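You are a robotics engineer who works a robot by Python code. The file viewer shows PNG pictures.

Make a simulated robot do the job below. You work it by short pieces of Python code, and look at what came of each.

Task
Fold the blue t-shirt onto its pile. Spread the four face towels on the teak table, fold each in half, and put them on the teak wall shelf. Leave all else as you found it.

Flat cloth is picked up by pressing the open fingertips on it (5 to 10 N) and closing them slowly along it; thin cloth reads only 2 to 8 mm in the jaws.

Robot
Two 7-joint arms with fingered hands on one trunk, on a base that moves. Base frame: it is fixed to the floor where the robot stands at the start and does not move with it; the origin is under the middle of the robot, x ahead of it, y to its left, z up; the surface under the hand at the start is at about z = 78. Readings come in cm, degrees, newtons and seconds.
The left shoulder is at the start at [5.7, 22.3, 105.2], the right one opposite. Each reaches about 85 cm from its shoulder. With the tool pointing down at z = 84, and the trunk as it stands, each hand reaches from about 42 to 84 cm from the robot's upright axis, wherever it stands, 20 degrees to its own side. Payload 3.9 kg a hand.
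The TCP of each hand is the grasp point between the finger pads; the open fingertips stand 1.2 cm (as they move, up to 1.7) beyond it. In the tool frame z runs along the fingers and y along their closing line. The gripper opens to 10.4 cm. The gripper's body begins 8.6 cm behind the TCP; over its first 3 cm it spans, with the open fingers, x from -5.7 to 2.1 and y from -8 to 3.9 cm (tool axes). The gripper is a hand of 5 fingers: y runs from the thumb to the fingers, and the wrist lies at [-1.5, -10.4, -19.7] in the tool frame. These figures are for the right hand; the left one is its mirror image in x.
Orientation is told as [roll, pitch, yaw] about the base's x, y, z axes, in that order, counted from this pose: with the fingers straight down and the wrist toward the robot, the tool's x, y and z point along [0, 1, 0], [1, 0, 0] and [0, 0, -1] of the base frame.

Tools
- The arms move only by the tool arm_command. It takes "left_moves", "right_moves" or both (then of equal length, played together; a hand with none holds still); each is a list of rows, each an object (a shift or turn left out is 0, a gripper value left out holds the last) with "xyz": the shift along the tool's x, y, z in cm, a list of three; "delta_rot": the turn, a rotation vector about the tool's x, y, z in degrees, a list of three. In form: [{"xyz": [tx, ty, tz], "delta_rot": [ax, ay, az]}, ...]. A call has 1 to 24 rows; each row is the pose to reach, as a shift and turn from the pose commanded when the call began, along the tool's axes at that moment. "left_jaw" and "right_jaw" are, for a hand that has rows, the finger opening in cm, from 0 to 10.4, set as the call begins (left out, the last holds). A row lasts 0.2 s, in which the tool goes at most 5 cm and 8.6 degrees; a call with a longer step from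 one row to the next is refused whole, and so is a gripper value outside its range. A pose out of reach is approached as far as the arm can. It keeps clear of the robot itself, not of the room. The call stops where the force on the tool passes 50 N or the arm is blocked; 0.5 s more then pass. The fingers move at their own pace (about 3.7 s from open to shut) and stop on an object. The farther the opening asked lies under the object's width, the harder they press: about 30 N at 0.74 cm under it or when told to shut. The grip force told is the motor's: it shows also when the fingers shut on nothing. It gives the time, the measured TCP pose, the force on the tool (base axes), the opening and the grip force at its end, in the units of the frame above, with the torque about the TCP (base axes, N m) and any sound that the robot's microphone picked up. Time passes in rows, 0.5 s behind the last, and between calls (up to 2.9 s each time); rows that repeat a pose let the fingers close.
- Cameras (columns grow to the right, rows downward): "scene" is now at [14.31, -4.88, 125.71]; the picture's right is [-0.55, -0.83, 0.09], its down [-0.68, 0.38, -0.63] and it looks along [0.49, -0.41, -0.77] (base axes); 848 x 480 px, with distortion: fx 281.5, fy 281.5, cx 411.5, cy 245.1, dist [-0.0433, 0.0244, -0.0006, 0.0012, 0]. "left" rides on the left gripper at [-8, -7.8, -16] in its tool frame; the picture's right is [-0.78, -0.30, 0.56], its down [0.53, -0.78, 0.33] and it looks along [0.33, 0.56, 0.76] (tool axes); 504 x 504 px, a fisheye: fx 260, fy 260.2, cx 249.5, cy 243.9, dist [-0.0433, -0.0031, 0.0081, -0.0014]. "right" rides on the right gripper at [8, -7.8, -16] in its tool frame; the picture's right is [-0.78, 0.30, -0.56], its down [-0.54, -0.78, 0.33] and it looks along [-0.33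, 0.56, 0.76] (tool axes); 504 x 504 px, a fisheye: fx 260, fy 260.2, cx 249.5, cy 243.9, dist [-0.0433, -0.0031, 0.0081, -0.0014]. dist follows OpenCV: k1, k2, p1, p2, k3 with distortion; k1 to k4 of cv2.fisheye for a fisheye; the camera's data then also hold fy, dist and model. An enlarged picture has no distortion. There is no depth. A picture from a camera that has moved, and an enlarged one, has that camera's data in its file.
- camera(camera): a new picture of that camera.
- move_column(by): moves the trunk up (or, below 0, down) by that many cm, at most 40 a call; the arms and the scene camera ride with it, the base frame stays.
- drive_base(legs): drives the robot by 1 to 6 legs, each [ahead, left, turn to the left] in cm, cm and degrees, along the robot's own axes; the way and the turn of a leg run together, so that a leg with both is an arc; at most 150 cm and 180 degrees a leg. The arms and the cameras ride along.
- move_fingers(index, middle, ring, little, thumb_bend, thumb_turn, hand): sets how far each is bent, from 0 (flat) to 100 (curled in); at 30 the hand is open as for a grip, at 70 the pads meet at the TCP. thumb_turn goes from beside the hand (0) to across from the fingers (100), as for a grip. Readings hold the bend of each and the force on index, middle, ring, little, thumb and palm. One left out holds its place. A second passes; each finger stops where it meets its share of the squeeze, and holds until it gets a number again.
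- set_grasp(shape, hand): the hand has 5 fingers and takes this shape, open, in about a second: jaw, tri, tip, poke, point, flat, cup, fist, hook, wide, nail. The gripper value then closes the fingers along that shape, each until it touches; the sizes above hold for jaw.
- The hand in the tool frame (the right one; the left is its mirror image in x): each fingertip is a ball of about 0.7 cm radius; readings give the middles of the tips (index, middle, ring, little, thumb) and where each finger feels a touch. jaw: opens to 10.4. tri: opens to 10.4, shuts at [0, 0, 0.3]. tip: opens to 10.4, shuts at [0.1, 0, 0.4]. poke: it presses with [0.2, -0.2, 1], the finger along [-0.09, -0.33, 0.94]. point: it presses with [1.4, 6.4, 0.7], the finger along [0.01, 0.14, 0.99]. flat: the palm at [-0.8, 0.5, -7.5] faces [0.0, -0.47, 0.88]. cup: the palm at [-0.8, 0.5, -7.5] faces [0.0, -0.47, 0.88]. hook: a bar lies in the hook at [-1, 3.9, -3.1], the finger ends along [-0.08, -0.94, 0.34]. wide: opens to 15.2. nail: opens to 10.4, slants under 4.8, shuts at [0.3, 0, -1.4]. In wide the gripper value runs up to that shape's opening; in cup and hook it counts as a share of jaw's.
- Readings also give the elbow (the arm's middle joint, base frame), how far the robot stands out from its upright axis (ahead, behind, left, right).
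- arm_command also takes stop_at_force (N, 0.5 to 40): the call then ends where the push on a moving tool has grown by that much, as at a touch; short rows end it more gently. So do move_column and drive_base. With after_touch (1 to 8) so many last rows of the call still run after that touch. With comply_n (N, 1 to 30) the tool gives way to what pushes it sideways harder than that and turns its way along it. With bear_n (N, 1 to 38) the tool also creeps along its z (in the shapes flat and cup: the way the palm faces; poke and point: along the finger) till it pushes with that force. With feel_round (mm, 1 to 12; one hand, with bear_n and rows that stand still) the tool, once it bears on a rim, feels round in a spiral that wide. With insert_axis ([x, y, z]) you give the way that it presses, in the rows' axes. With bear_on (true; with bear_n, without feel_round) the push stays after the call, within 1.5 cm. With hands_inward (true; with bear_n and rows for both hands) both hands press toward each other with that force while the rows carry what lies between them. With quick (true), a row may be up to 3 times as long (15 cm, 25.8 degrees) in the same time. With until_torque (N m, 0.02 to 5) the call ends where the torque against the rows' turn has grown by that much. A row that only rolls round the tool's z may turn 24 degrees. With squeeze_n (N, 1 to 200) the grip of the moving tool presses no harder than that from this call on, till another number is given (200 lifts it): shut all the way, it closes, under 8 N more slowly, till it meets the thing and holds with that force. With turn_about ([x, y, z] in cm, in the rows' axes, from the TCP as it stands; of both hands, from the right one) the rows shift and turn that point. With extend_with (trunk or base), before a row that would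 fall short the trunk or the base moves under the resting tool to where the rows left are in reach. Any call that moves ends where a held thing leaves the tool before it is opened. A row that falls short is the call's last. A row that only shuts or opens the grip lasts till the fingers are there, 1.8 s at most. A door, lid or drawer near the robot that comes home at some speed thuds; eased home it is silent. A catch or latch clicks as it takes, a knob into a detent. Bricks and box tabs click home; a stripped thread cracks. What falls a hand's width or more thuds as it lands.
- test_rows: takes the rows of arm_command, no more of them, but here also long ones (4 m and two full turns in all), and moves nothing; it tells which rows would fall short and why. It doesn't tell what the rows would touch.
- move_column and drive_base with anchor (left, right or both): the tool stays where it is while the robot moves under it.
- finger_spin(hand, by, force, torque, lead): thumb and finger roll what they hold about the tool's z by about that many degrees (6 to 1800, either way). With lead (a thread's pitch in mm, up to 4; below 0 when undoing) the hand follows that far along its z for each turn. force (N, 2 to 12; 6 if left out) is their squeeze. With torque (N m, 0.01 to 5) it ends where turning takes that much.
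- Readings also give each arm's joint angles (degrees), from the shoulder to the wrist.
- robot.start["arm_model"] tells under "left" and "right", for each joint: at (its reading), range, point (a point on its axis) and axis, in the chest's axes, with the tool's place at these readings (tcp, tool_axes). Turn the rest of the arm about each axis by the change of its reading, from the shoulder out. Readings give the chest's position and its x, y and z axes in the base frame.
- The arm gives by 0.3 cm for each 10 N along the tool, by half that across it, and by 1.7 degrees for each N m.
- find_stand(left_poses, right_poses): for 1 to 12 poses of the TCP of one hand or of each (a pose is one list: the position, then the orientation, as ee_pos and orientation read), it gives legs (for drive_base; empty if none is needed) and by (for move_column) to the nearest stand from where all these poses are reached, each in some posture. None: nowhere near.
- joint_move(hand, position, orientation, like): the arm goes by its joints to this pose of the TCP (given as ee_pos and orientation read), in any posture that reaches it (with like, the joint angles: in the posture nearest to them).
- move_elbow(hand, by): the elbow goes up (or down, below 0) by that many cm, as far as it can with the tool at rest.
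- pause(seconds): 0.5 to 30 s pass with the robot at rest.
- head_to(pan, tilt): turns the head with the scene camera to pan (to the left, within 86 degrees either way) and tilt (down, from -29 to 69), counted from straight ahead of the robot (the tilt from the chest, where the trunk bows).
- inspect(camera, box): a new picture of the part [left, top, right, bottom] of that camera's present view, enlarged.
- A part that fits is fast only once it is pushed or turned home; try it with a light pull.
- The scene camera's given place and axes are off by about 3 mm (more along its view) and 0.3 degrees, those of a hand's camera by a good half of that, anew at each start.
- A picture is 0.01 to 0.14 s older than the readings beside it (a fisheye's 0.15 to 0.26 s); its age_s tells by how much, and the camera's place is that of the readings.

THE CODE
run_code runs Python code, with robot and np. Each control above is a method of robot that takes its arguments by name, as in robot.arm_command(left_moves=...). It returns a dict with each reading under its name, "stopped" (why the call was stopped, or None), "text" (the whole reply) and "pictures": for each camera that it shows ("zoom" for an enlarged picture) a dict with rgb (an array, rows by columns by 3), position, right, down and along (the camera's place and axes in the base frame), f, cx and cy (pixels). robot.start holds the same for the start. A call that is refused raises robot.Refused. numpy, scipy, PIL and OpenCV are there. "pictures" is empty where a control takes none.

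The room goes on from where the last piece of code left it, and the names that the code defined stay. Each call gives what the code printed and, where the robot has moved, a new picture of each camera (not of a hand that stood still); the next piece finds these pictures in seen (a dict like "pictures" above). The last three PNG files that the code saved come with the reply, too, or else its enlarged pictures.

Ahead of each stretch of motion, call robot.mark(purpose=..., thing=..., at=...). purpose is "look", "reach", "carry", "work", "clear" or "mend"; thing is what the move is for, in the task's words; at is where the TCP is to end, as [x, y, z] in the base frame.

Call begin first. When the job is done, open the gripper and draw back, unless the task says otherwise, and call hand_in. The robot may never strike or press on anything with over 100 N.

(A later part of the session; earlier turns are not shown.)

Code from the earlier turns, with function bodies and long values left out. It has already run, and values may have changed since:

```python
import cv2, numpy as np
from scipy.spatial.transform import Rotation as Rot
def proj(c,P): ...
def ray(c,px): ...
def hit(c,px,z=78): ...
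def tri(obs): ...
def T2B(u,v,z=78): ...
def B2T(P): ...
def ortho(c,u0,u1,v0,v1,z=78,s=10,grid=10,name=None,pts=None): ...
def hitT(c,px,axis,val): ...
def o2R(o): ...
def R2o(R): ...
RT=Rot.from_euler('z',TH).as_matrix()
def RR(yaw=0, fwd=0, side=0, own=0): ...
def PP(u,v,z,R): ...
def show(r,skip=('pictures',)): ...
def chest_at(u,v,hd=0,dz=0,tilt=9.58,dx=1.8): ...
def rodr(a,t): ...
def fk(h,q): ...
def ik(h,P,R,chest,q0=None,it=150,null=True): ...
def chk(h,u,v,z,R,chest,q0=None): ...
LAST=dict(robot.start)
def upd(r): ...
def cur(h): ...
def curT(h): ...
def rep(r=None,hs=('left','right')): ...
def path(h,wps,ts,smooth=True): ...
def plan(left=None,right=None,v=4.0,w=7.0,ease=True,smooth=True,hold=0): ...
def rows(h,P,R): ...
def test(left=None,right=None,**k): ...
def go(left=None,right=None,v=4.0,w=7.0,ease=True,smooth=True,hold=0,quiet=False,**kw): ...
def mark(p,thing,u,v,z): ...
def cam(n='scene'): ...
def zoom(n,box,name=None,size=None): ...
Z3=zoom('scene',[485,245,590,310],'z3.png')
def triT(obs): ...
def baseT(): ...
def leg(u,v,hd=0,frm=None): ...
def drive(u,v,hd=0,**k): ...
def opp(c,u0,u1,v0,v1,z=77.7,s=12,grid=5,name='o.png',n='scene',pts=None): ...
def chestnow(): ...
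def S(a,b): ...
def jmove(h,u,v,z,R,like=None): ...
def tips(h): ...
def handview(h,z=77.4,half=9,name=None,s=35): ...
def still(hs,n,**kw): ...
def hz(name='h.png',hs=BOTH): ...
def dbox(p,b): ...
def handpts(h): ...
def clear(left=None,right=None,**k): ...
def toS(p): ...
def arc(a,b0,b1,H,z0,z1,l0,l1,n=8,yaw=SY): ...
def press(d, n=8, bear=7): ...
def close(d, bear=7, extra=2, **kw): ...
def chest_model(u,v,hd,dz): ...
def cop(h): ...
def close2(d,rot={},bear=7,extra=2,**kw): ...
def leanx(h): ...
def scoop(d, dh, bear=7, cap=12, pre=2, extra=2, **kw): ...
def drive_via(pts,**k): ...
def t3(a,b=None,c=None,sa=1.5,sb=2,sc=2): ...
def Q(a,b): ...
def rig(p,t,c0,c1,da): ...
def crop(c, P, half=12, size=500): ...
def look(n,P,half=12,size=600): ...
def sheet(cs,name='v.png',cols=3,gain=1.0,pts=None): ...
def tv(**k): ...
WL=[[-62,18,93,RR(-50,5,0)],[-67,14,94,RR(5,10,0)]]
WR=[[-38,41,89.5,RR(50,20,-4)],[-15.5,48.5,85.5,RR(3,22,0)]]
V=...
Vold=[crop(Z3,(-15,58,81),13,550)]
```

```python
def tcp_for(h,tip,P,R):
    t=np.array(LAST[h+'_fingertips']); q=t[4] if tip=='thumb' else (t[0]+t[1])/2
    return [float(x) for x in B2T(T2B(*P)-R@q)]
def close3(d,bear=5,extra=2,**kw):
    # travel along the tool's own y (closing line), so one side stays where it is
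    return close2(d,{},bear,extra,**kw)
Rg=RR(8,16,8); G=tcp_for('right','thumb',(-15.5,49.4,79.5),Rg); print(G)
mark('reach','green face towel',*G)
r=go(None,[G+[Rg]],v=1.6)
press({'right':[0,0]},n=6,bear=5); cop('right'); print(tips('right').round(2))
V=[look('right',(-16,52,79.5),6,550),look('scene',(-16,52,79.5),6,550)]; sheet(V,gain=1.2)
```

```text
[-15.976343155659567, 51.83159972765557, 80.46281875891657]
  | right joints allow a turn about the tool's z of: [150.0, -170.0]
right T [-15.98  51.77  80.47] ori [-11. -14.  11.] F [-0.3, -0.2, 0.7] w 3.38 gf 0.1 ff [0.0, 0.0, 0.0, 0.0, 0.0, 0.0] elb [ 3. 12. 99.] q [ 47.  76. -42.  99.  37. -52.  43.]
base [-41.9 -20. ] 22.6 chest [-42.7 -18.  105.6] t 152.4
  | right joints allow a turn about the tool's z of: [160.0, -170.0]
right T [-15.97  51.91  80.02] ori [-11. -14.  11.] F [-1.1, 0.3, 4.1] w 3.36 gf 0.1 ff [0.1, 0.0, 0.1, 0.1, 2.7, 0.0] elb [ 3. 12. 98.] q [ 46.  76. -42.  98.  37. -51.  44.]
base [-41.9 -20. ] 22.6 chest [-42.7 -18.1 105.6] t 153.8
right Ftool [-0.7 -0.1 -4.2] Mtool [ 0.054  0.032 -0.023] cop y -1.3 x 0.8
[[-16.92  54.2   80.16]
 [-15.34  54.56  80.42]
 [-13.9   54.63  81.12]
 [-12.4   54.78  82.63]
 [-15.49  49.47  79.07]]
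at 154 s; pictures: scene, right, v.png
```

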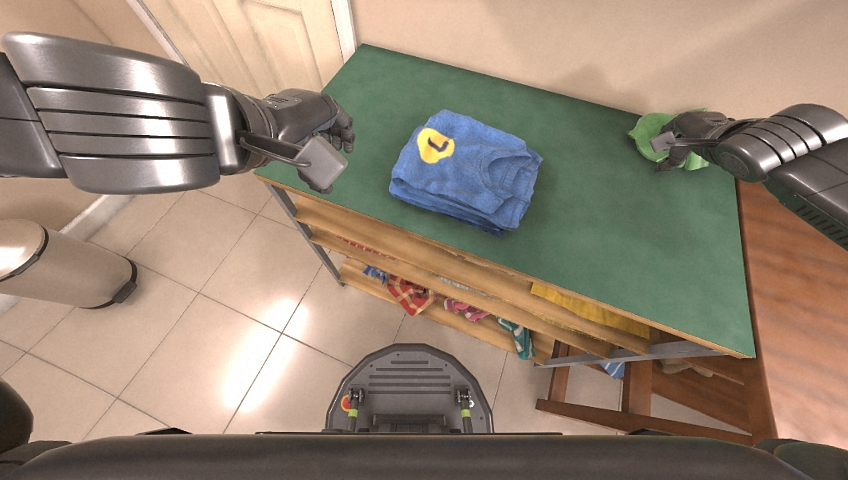

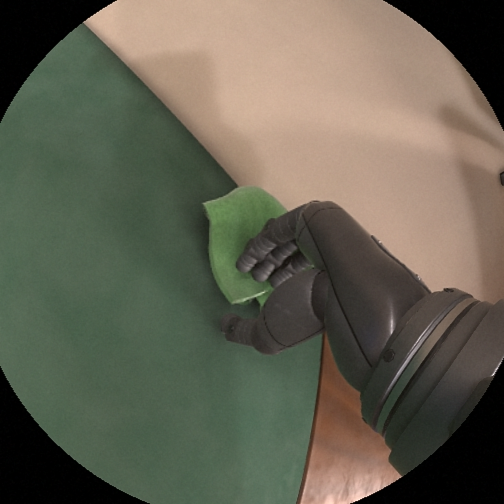

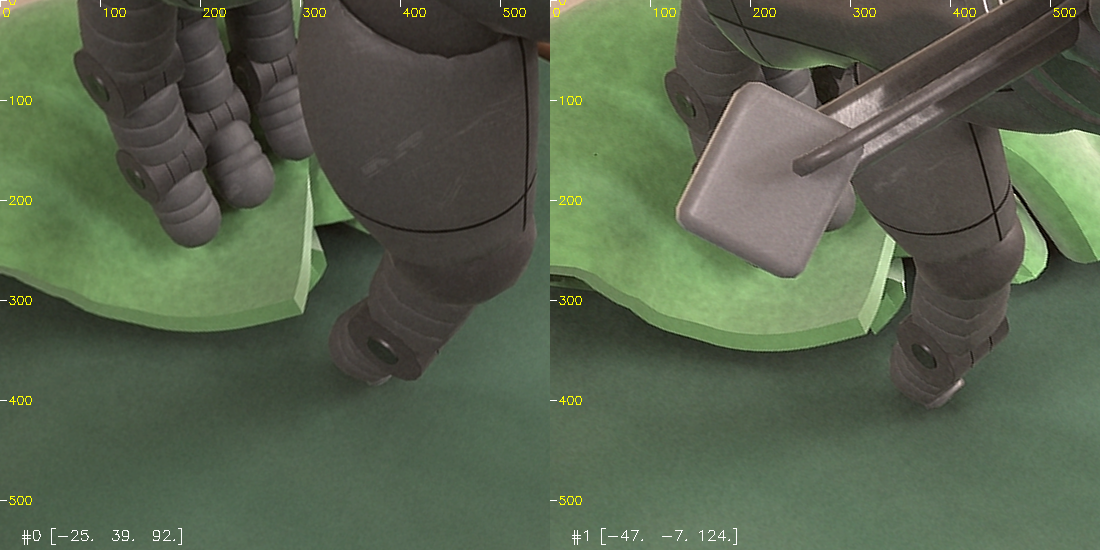

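```python
close3({'right':-0.3},bear=3,extra=2)
p=curT('right')
mark('carry','green face towel',p[0],p[1]-5,86)
r=go(None,[[p[0],p[1]-1,83,RR(8,18,6)],[p[0]-1,p[1]-6,87,RR(8,22,2)]],v=2.5)
Pg=(-16,52,83); V=[look('right',Pg,12,550),look('scene',Pg,13,550),look('left',Pg,14,550)]; sheet(V,gain=1.2)
```

```text
| right joints allow a turn about the tool's z of: [150.0, -170.0]
right T [-15.84  51.62  79.47] ori [-11. -14.  11.] F [1.1, -0.2, 2.3] w 0.0 gf 29.8 ff [0.0, 0.1, 0.0, 0.1, 0.0, 0.0] elb [ 3. 12. 98.] q [ 45.  76. -42.  99.  36. -50.  45.]
base [-41.9 -20. ] 22.6 chest [-42.7 -18.  105.6] t 157.8
  | right joints allow a turn about the tool's z of: [120.0, -20.0]
right T [-16.86  45.48  86.89] ori [ -5. -22.   9.] F [0.1, -0.3, 0.0] w 0.0 gf 2.6 ff [0.0, 0.1, 0.1, 0.0, 0.0, 0.1] elb [  6.   7. 107.] q [ 41.  95. -40. 118.  34. -45.  67.]
base [-41.9 -20. ] 22.6 chest [-42.7 -18.  105.6] t 159.3
at 160 s; pictures: scene, right, v.png
```

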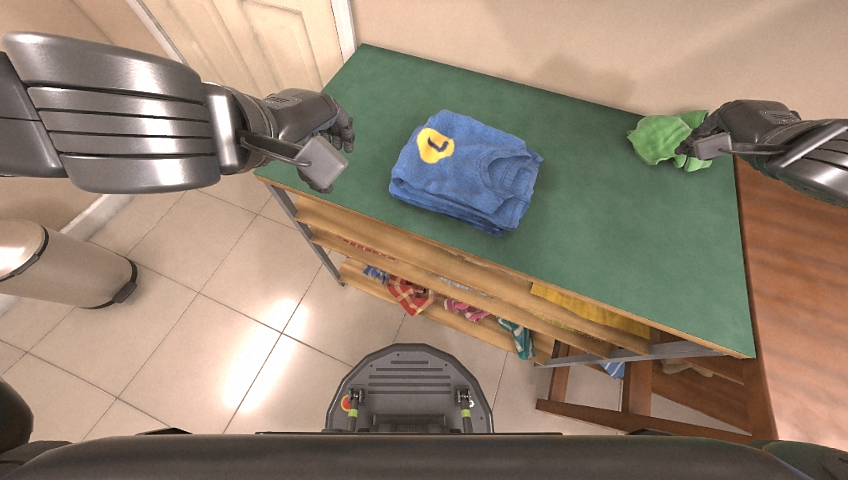

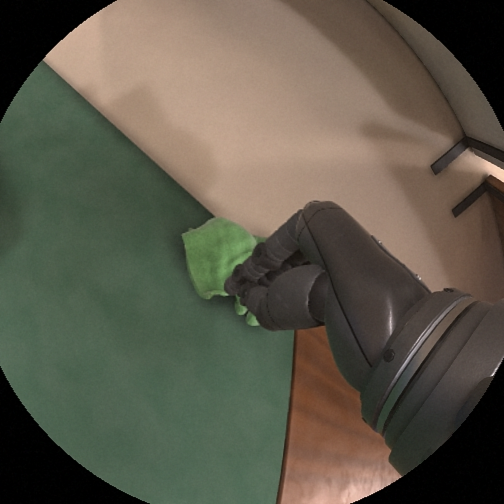

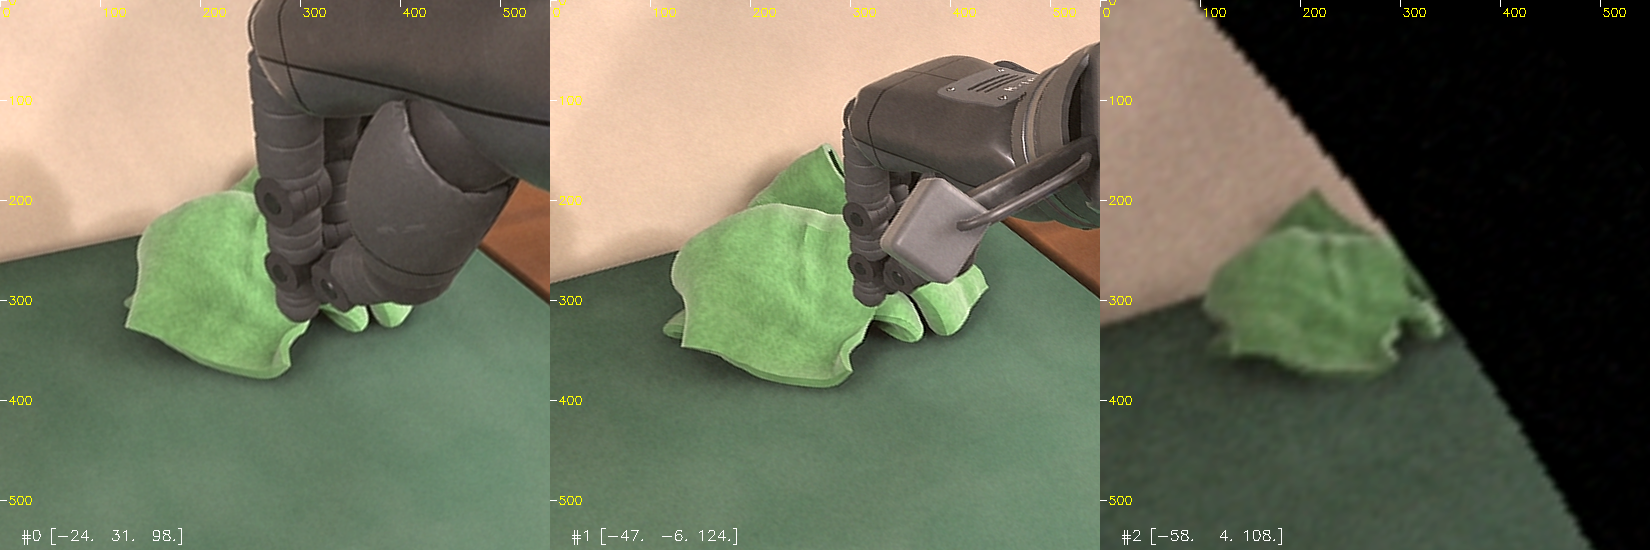

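```python
Pg=(-17,51,79.5); V=[look('right',Pg,6,600),look('scene',Pg,6,600)]; sheet(V,gain=1.2)
print(tips('right').round(1))
```

```text
[[-17.7  45.8  86.6]
 [-15.7  45.9  86.7]
 [-14.3  46.2  87.2]
 [-12.8  46.1  88.6]
 [-16.9  45.9  87.1]]
at 160 s; pictures: v.png
```

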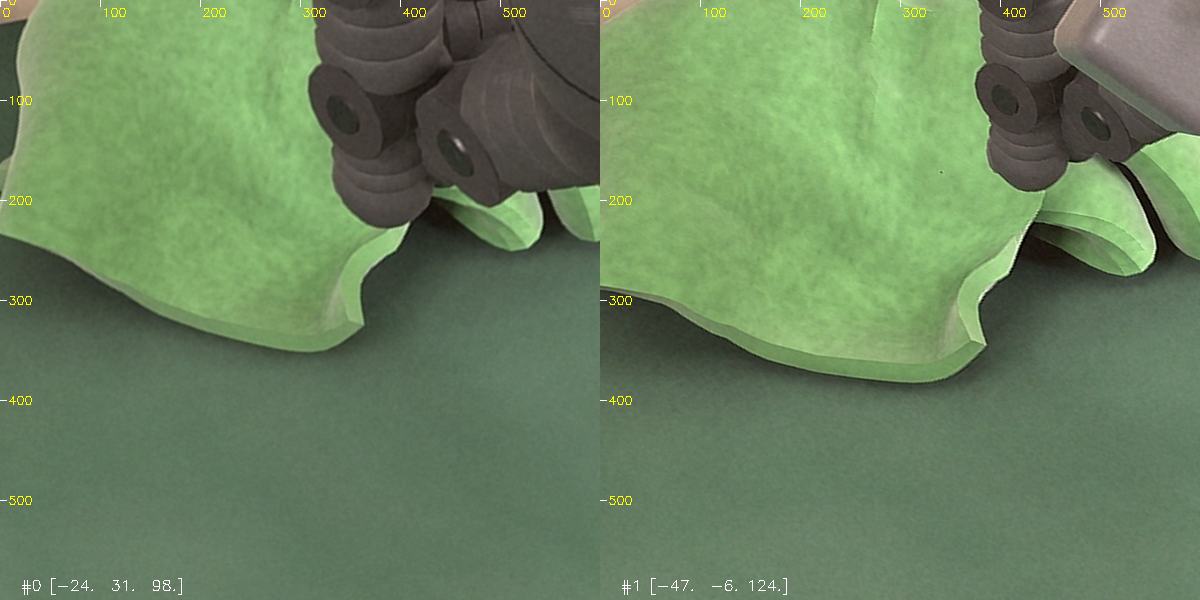

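```python
for p,z in(((362,322),79.4),((300,338),78.9),((230,332),78.9),((150,305),79.1)): print(B2T(hit(V[0],p,z)).round(1))
def RL(yaw,lx=0,ly=0):
    # lean in the hand's own frame: lx>0 lifts the fingers over the thumb; ly>0 points the fingertips to the hand's right
    return RR(yaw)@Rot.from_euler('x',-lx,degrees=True).as_matrix()@Rot.from_euler('y',-ly,degrees=True).as_matrix()
print((RT.T@RL(0,10,0))[:,2].round(2),(RT.T@RR(0,10,0))[:,2].round(2),(RT.T@RL(0,0,10))[:,2].round(2),(RT.T@RR(0,0,10))[:,2].round(2))
Rg=RL(-24,10,4); th=np.array([-18.3,50.0,79.6])
G=[float(x) for x in B2T(T2B(*th)-Rg@np.array([0,-2.9,0.25]))]; print(G)
mark('mend','green face towel',*G)
r=go(None,[[G[0],G[1]-1.5,84.5,RL(-14,14,3)],G+[Rg]],v=1.4,w=4,right_jaw=4.3)
press({'right':[0,0]},n=6,bear=6); cop('right'); print(tips('right').round(2))
V=[look('right',(-17,52,79.5),6,550),look('scene',(-17,52,79.5),6,550)]; sheet(V,gain=1.2)
```

```text
[-16.   50.1  79.4]
[-17.2  50.6  78.9]
[-18.4  51.2  78.9]
[-19.8  52.3  79.1]
[ 0.17  0.   -0.98] [ 0.17  0.   -0.98] [ 0.   -0.17 -0.98] [ 0.   -0.17 -0.98]
[-17.17192922577519, 52.57656414284065, 80.34918191793963]
  | right joints allow a turn about the tool's z of: [110.0, -140.0]
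right T [-17.11  52.63  80.44] ori [ -4. -10. -24.] F [-0.1, 0.0, 1.7] w 4.21 gf 0.1 ff [0.0, 0.0, 0.0, 0.0, 0.1, 0.1] elb [-3. 17. 94.] q [ 54.  60. -39.  93.  24. -84.  66.]
base [-41.9 -20. ] 22.6 chest [-42.7 -18.  105.6] t 162.4
  | right joints allow a turn about the tool's z of: [110.0, -140.0]
right T [-17.09  52.7   80.03] ori [ -4. -10. -24.] F [-0.3, 1.3, 5.1] w 4.19 gf 0.1 ff [0.0, 0.1, 0.0, 0.0, 0.1, 0.0] elb [-3. 17. 93.] q [ 54.  60. -39.  93.  24. -84.  66.]
base [-41.9 -20. ] 22.6 chest [-42.7 -18.  105.6] t 164.1
right Ftool [ 0.3 -0.2 -5.3] Mtool [-0.134 -0.049  0.031] cop y 2.6 x -0.9
[[-16.39  55.57  80.09]
 [-14.93  54.81  80.27]
 [-13.42  54.14  80.78]
 [-12.16  53.5   82.11]
 [-18.15  50.09  79.18]]
at 164 s; pictures: scene, right, v.png
```

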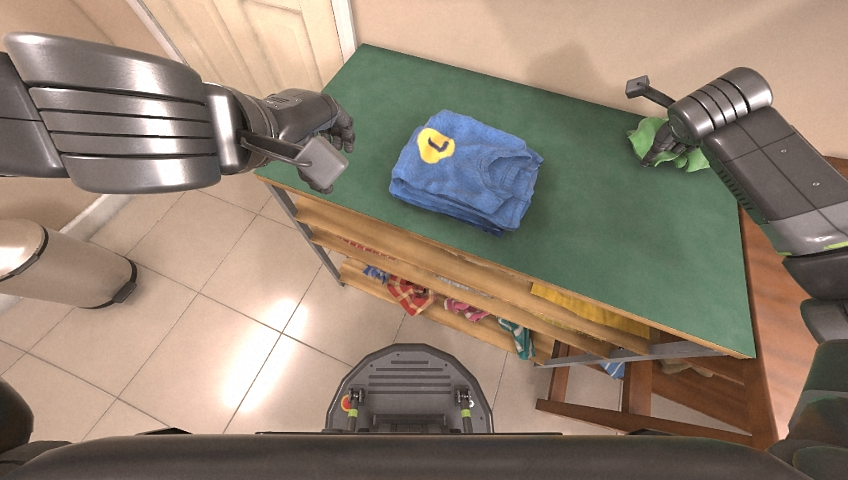

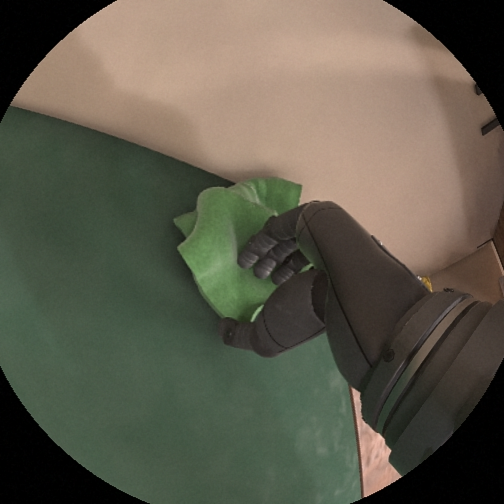

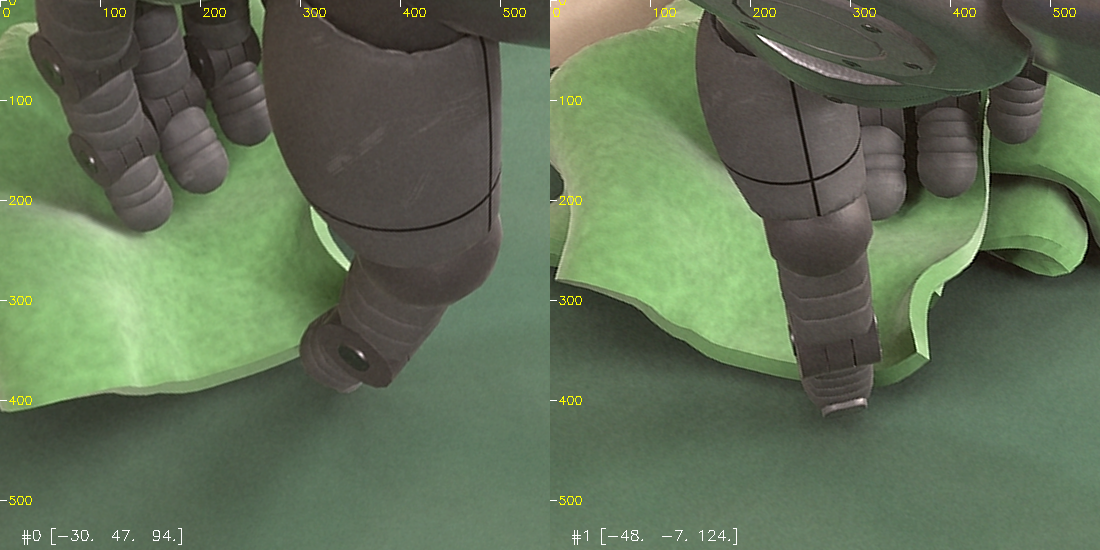

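```python
close3({'right':-0.4},bear=5,extra=2)
V=[look('right',(-17,52,79.5),6,550),look('scene',(-17,52,79.5),6,550)]; sheet(V,gain=1.2); print(tips('right').round(2))
```

```text
| right joints allow a turn about the tool's z of: [110.0, -140.0]
right T [-17.15  51.99  79.8 ] ori [ -4. -10. -24.] F [-1.1, -2.5, 6.4] w 0.0 gf 30.1 ff [0.1, 0.0, 0.0, 0.1, 0.0, 0.1] elb [-3. 17. 93.] q [ 53.  60. -39.  94.  24. -84.  67.]
base [-41.9 -20. ] 22.6 chest [-42.7 -18.1 105.6] t 166.6
[[-17.65  52.88  79.28]
 [-16.24  52.39  79.34]
 [-14.56  50.79  80.  ]
 [-13.37  50.16  81.32]
 [-17.53  51.51  79.36]]
at 167 s; pictures: scene, right, v.png
```

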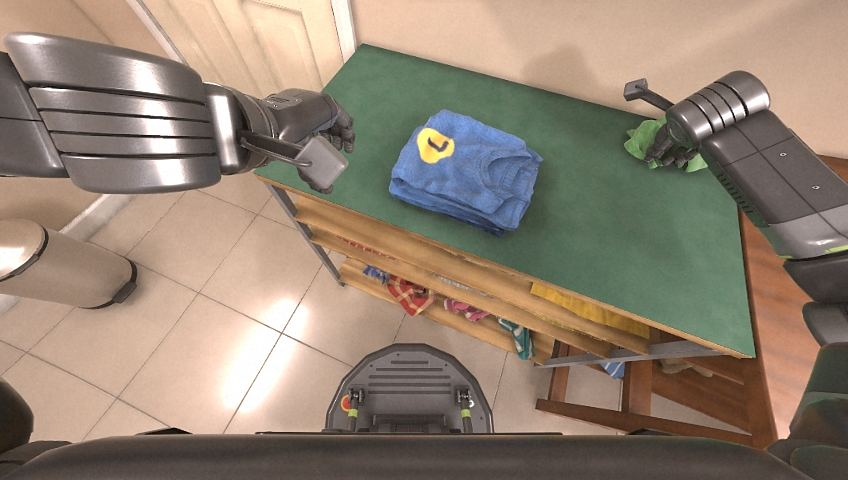

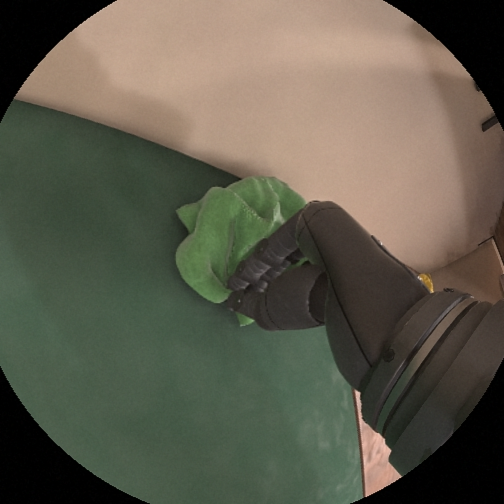

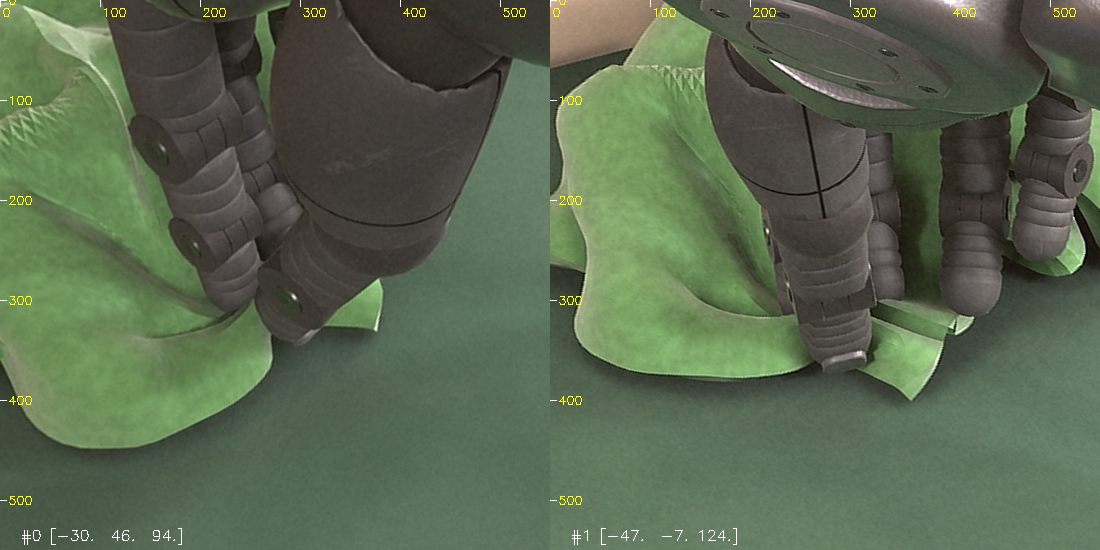

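```python
p=curT('right')
mark('carry','green face towel',-22,34,95)
WR=[[p[0],p[1]-0.7,82.5,RL(-22,13,3)],[p[0]-1,p[1]-6,88,RL(-15,20,2)]]
r=go(None,WR,v=2.0)
Pg=(-17,52,83); V=[look('right',Pg,12,550),look('scene',Pg,13,550)]; sheet(V,gain=1.2); print(tips('right').round(2))
```

```text
| right joints allow a turn about the tool's z of: [40.0, -230.0]
right T [-18.3   46.03  87.7 ] ori [ -2. -20. -15.] F [0.4, -0.2, 0.0] w 0.0 gf 29.9 ff [0.1, 0.1, 0.0, 0.1, 0.0, 0.0] elb [ 3. 12. 98.] q [ 46.  76. -33. 119.  26. -83.  72.]
base [-41.9 -20. ] 22.6 chest [-42.7 -18.  105.6] t 168.5
[[-18.9   46.92  87.4 ]
 [-17.4   46.73  87.45]
 [-15.54  45.28  87.8 ]
 [-14.27  44.65  89.03]
 [-18.56  45.73  87.09]]
at 169 s; pictures: scene, right, v.png
```

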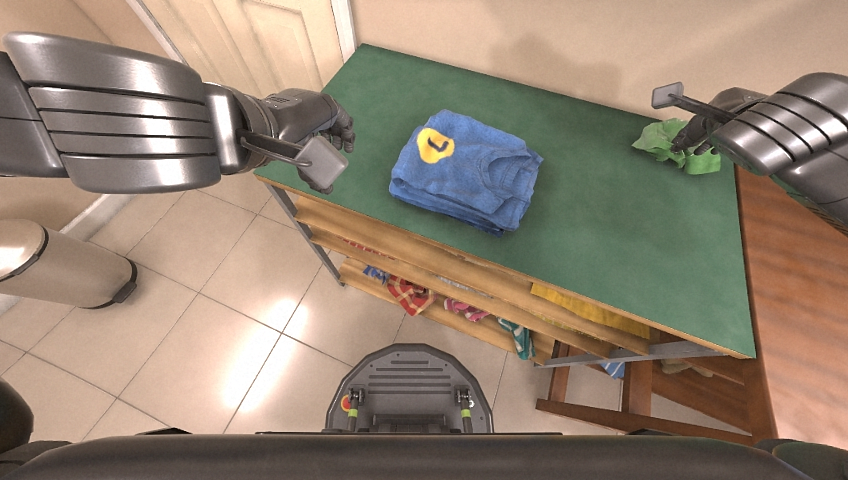

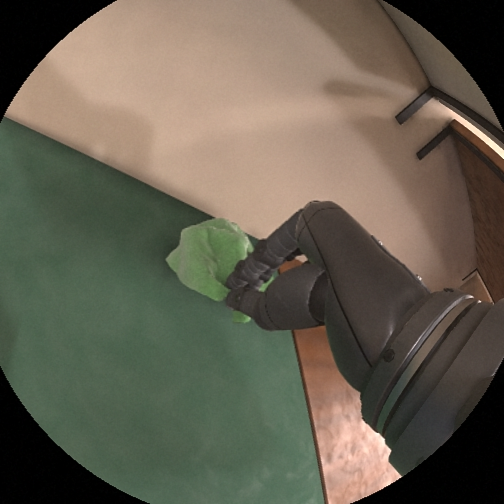

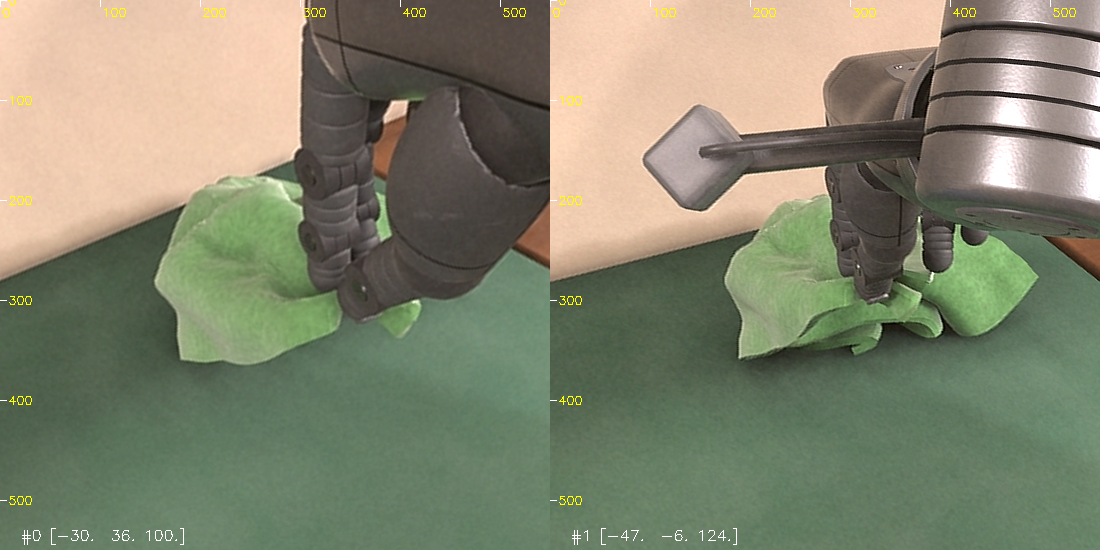

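```python
mark('carry','green face towel',40,12,118)
WR=[[-20,37,95,RL(0,25,0)],[-25,30,103,RL(12,25,0)]]
clear(None,WR)
if test(None,WR,v=3.5):
    r=go(None,WR,v=3.5)
    if LAST['right_finger_force']>20:
        r=upd(robot.move_column(by=15)); rep(r)
        Pg=(-25,30,100); V=[look('right',Pg,20,550),look('scene',Pg,22,550),look('left',Pg,22,550)]; sheet(V,gain=1.1)
```

```text
right {}
N 8 ['right hand would fall short: row 6, 7, 8 (row 6: joint 4 at its end (1 is at the shoulder); short by 1.2 cm and 1.0 degrees; the last pose is in reach with the trunk moved by -5.0 cm; with extend_with the robot looks for a place from which the rows are in reach)']
at 169 s; pictures: scene
```

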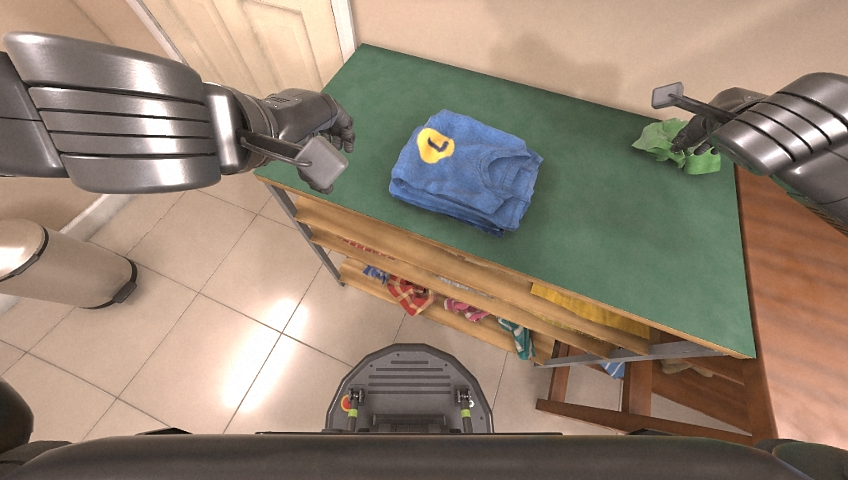

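```python
WR=[[-20,38,95,RL(0,24,0)],[-23,32.5,103,RL(8,14,0)]]
clear(None,WR)
if test(None,WR,v=3.5):
    r=go(None,WR,v=3.5)
    if LAST['right_finger_force']>20:
        r=upd(robot.move_column(by=15)); rep(r)
        Pg=(-23,32,100); V=[look('right',Pg,20,550),look('scene',Pg,22,550),look('left',Pg,22,550)]; sheet(V,gain=1.1)
```

```text
right {'white': (np.float64(5.3), 'knuckle')}
N 7 ['every row is in reach']
  | right joints allow a turn about the tool's z of: [130.0, -220.0]
right T [-22.97  32.4  103.06] ori [  0. -14.   8.] F [0.1, -0.2, 0.0] w 0.0 gf 29.8 ff [0.1, 0.1, 0.0, 0.0, 0.1, 0.0] elb [  7.   5. 111.] q [ 43. 101.  -2. 134.  75. -77.  59.]
base [-41.9 -20. ] 22.6 chest [-42.6 -18.  105.6] t 170.7
left T [-66.88  13.86 108.85] ori [ -1. -10.   5.] F [-0.3, 0.5, 0.0] w 5.01 gf 0.0 ff [0.2, 0.0, 0.0, 0.1, 0.0, 0.0] elb [-92. -13. 116.] q [ 76.  45. -61. 135.  52. -91.  63.]
right T [-22.99  32.5  117.93] ori [  0. -14.   8.] F [-0.1, 0.0, -0.5] w 0.0 gf 30.1 ff [0.0, 0.1, 0.0, 0.1, 0.0, 0.1] elb [  6.   2. 132.] q [ 10. 109.  11. 128.  73. -65.  64.]
base [-41.9 -20. ] 22.6 chest [-40.9 -22.1 121. ] t 173.4
at 176 s; pictures: scene, right, left, v.png
```

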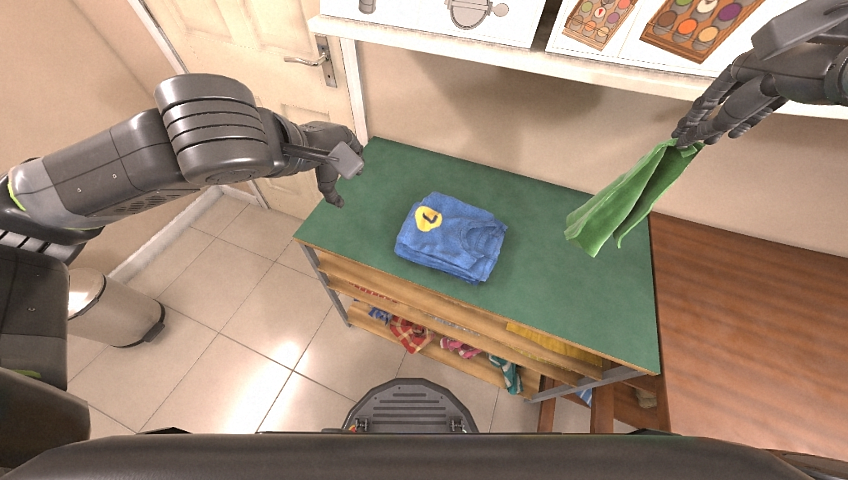

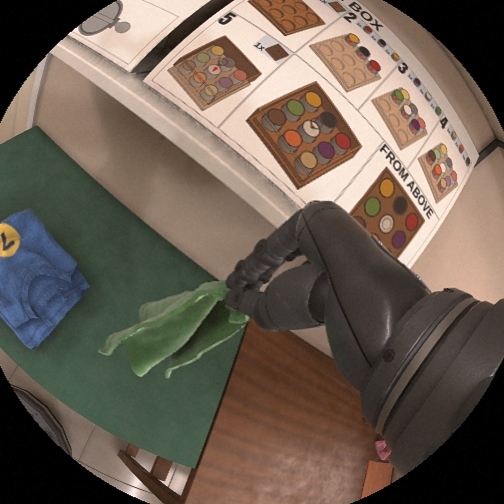

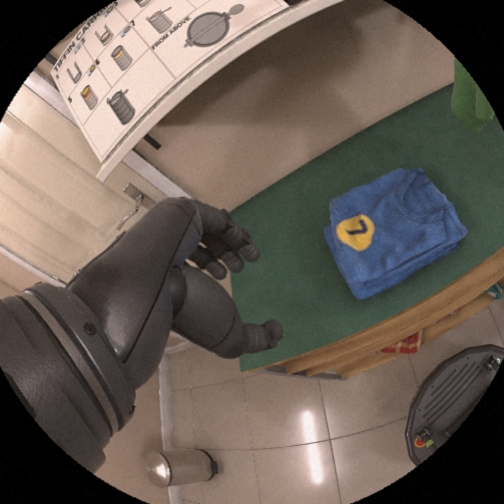

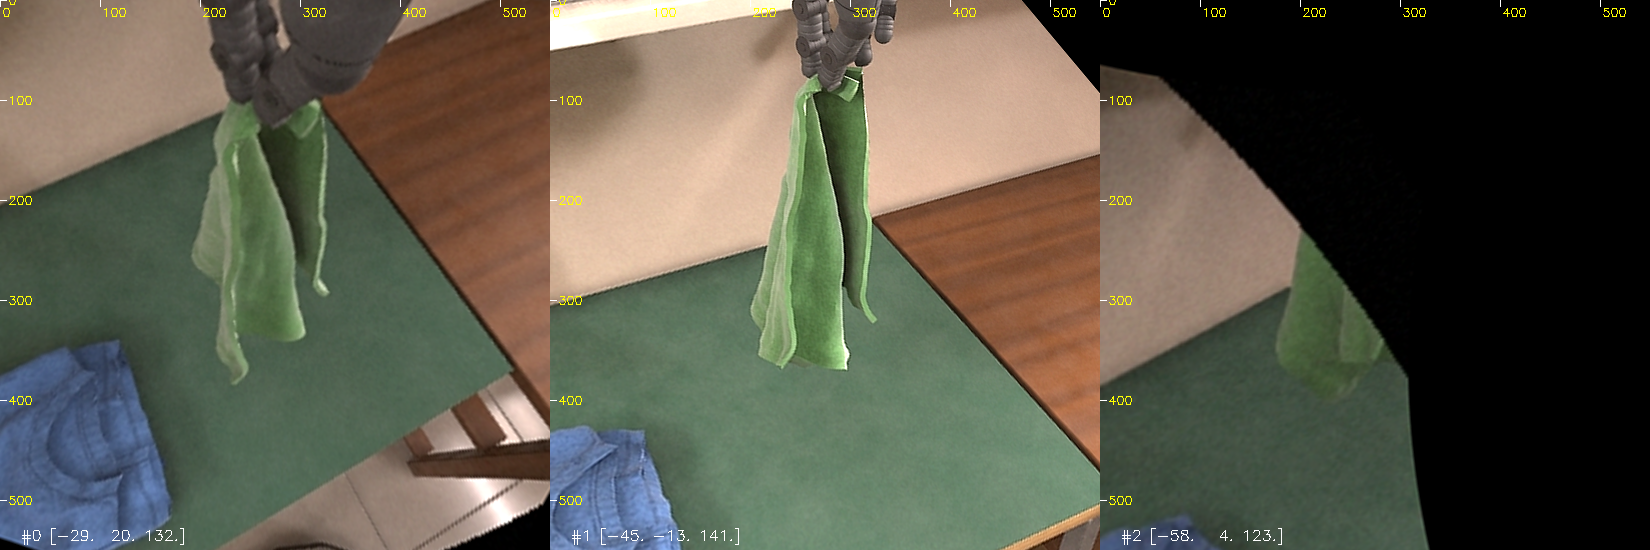

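```python
mark('carry','green face towel',70,10,118)
r=upd(robot.move_elbow(hand='right',by=-16)); rep(r,('right',))
r=drive_via([(-20,-36,10),(31,-33,0)])
p=curT('right'); Pg=(p[0],p[1],100); V=[look('right',Pg,20,550),look('scene',Pg,22,550)]; sheet(V,gain=1.1)
```

```text
| right hand out of reach, approached as far as the arm can: row 1
right T [-23.02  32.48 118.05] ori [  0. -14.   8.] F [-0.1, 0.0, -0.3] w 0.0 gf 30.2 ff [0.0, 0.0, 0.0, 0.0, 0.0, 0.0] elb [  6.   6. 124.] q [-50.  95.  80. 128.  68. -82.  57.]
base [-41.9 -20. ] 22.6 chest [-40.9 -22.1 121. ] t 178.7
left T [ 21.37   7.72 108.92] ori [ -1. -10. -17.] F [-0.2, 0.6, 0.2] w 5.01 gf 0.1 ff [0.0, 0.0, 0.0, 0.1, 0.0, 0.0] elb [-13.  -7. 116.] q [ 76.  45. -61. 135.  52. -91.  63.]
right T [ 69.05   7.73 118.11] ori [  0. -14. -15.] F [0.0, 0.0, -0.2] w 0.0 gf 30.0 ff [0.1, 0.1, 0.1, 0.1, 0.1, 0.0] elb [ 86. -28. 124.] q [-50.  95.  79. 129.  68. -82.  57.]
base [ 31.7 -33.1] -0.3 chest [ 31.3 -35.5 121. ] t 184.0
at 186 s; pictures: scene, right, left, v.png
```

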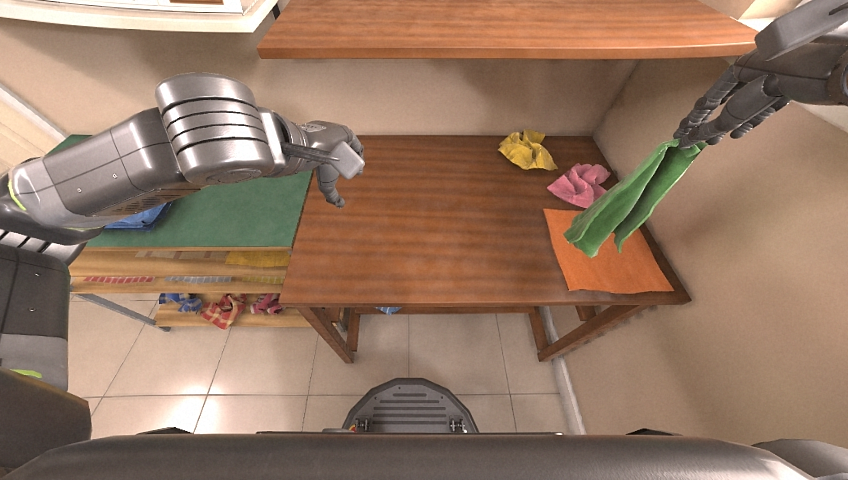

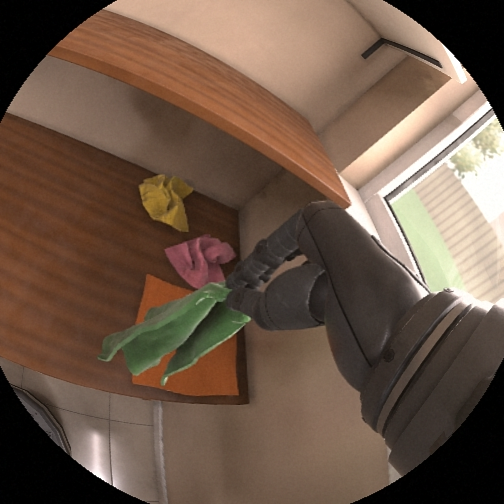

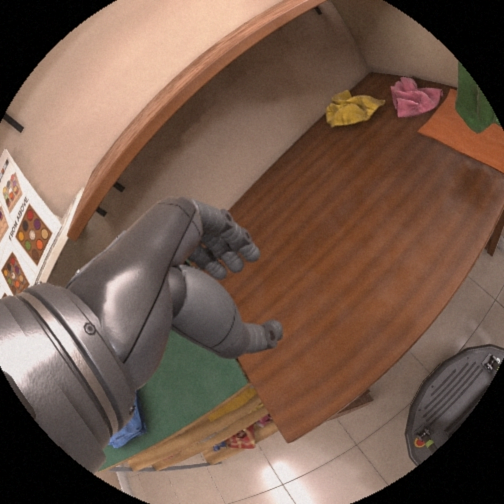

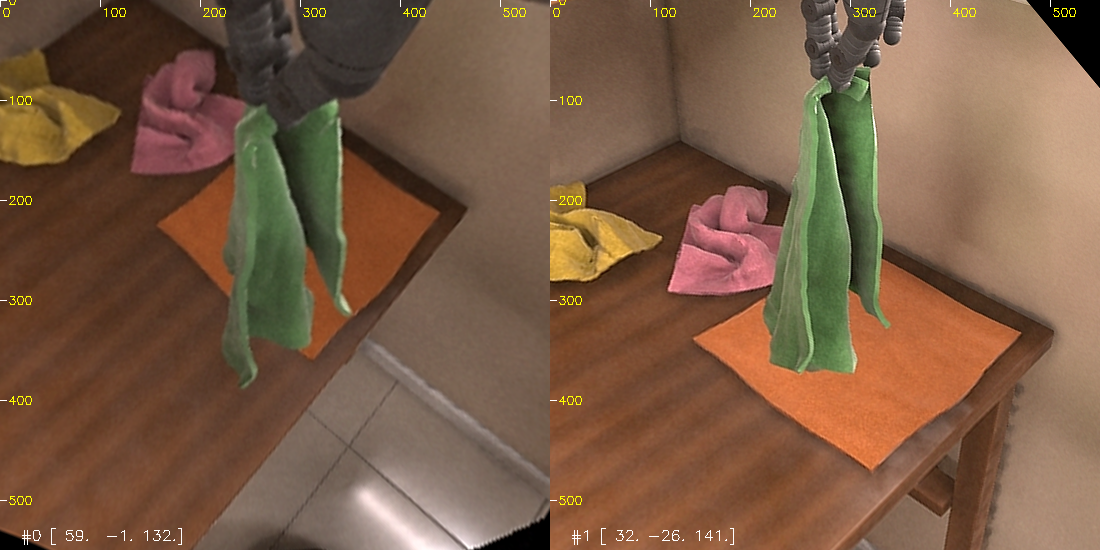

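```python
def RH(h,phi,down=0):
    # near-level hand: fingers point to azimuth phi (0: +u, 90: +v), tipped down by `down`; index on top, thumb on the robot's side
    s=90-down
    R=RR(0,0,s if h=='left' else -s)
    return Rot.from_euler('z',phi if h=='left' else phi-180,degrees=True).as_matrix()@R
ch=chestnow()
s=chk('right',43,20,118,RL(-10,35,0),ch,[70,50,-60,110,40,-60,50])
q0=np.array(LAST['right_joint angles'])
for t in np.linspace(0,1,7):
    p,R,pts,ax=fk('right',q0+(s['q']-q0)*t); print(B2T(ch[1]@p+ch[0]).round(0),B2T(ch[1]@pts[3]+ch[0]).round(0))
chk('left',28,8,95,RH('left',35,10),ch); chk('left',38,15,94,RH('left',35,10),ch)
WL=[[28,8,95,RH('left',35,10)]]; test(WL,None)
print('corner L',triT([(V[0],(245,383)),(V[1],(256,372))]),'corner R',triT([(V[0],(348,314)),(V[1],(338,326))]))
```

```text
right (43, 20, 118) err 0.0 0.0 q [  88.   33.  -72.  120.   22. -101.   78.] elb [ 70.  -3. 120.] wr [ 41.   0. 128.] marg 14
[ 69.   8. 118.] [ 86. -28. 124.]
[ 76.   6. 115.] [ 86. -31. 119.]
[ 77.   7. 110.] [ 85. -31. 113.]
[ 72.  11. 107.] [ 83. -26. 108.]
[ 63.  16. 107.] [ 80. -17. 107.]
[ 52.  19. 112.] [ 75.  -9. 111.]
[ 43.  20. 118.] [ 70.  -3. 120.]
left (28, 8, 95) err 0.0 0.0 q [-16.   4. -22. 126. -11. -27.  92.] elb [  7. -39.  89.] wr [ 18. -12.  97.] marg 18
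left (38, 15, 94) err 0.0 0.0 q [ -0.  -6. -30. 106. -30. -28. 107.] elb [ 14. -30.  88.] wr [28. -5. 96.] marg 17
N 15 ['every row is in reach']
corner L (array([62.5,  4.4, 96.3]), array([5.6, 5.5])) corner R (array([71.3,  2.5, 96.2]), array([3.9, 3.8]))
at 189 s; pictures: scene
```

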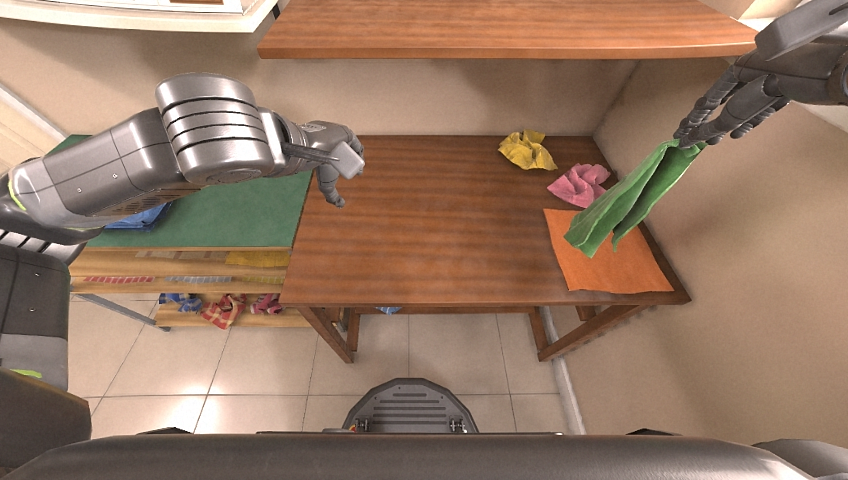

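```python
mark('reach','green face towel',27,9,97)
r=go([[27,9,97,RH('left',35,10)]],None,left_jaw=4.5)
mark('carry','green face towel',43,20,118)
try:
    r=jmove('right',43,20,118,RL(-10,35,0),s['q'])
except robot.Refused as e: print('refused',e)
p=curT('right'); Pg=(p[0]-3,p[1]-2,98); V=[look('right',Pg,15,550),look('scene',Pg,15,550),look('left',Pg,15,550)]; sheet(V,gain=1.1)
```

```text
| left joints allow a turn about the tool's z of: [290.0, -120.0]
left T [27.23  9.02 97.01] ori [-80.  -0.  35.] F [0.6, 0.8, -1.5] w 4.53 gf 0.0 ff [0.1, 0.0, 0.0, 0.0, 0.0, 0.0] elb [ -7. -28.  93.] q [  6.  33. -46. 128. -35. -45. 143.]
base [ 31.7 -33.1] -0.3 chest [ 31.5 -35.7 121.1] t 193.4
right T [ 43.02  20.03 118.  ] ori [  0. -35. -10.] F [0.2, -0.2, -0.2] w 0.0 gf 30.0 ff [0.0, 0.0, 0.0, 0.1, 0.0, 0.0] elb [ 70.  -3. 122.] q [  91.   34.  -76.  120.   24. -100.   81.]
base [ 31.7 -33.1] -0.3 chest [ 31.4 -35.5 121.1] t 199.8
at 202 s; pictures: scene, right, left, v.png
```

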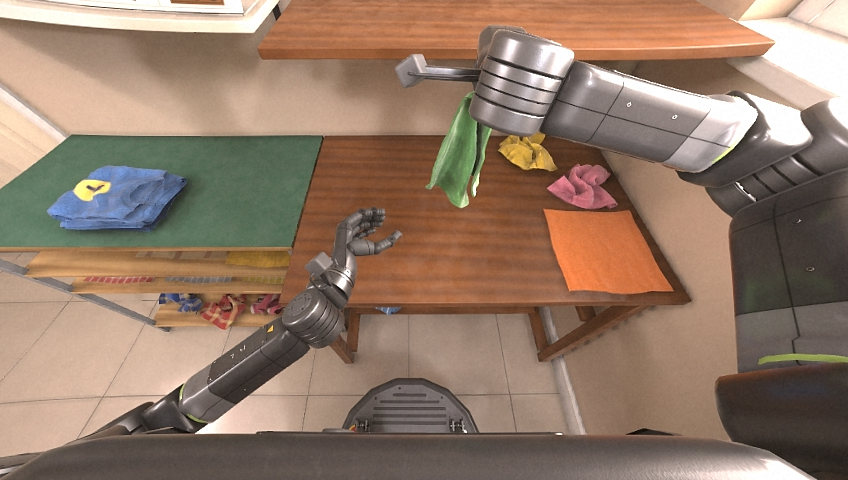

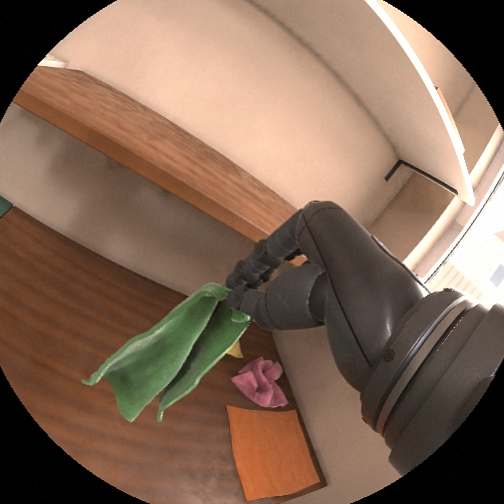

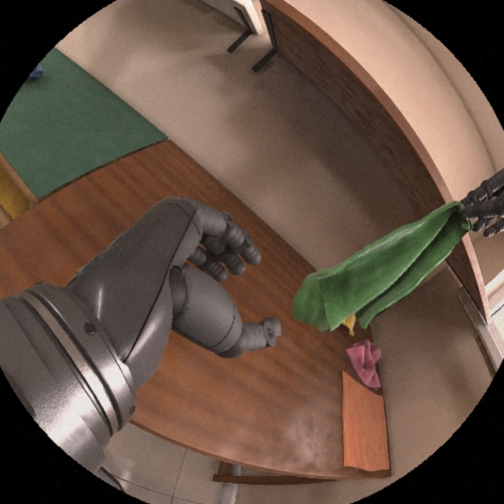

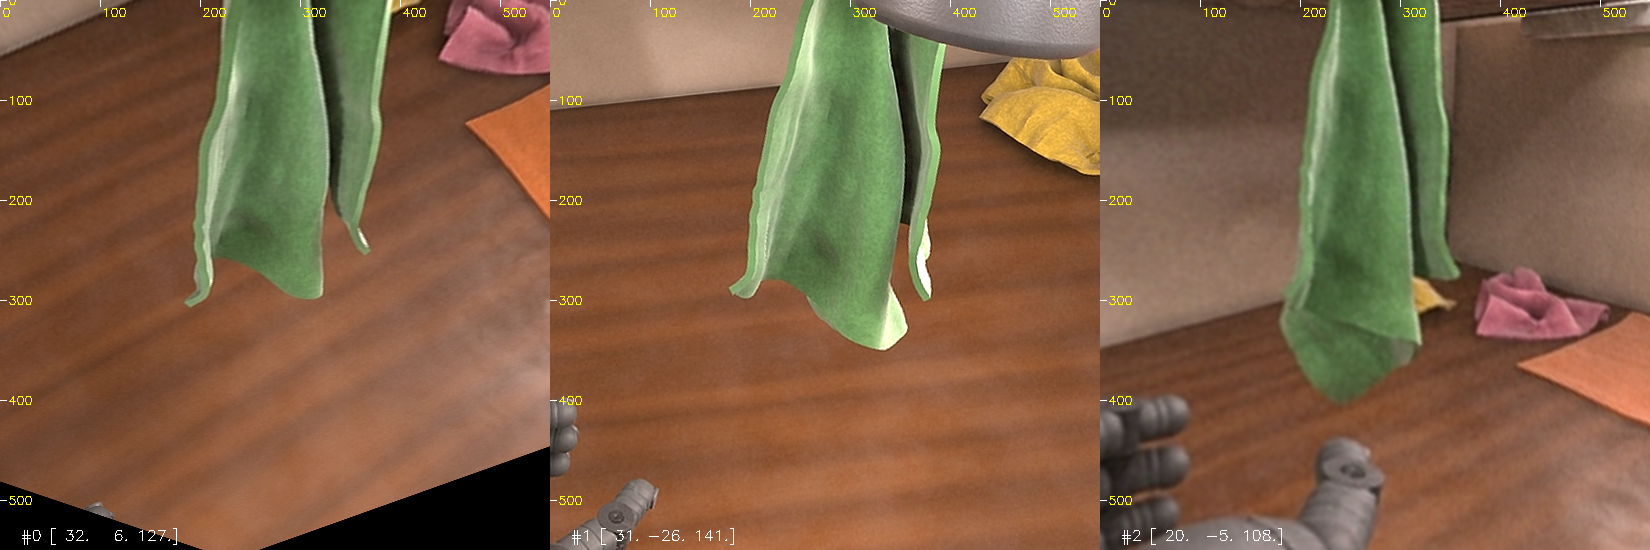

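```python
print('tip',tv(v0=(187,303),v1=(181,288),v2=(182,300)))
def epi(c,px,zs): return [B2T(hit(c,px,z)) for z in zs]
Pg=(37,17,97); V=[look('right',Pg,7,550),look('scene',Pg,7,550),look('left',Pg,7,550)]; sheet(V,gain=1.15,pts=[tv(v0=(0,0))[0]] if False else None)
```

```text
tip (array([35.1, 19.4, 97.1]), array([4.3, 6.7, 4.6]))
at 202 s; pictures: v.png
```

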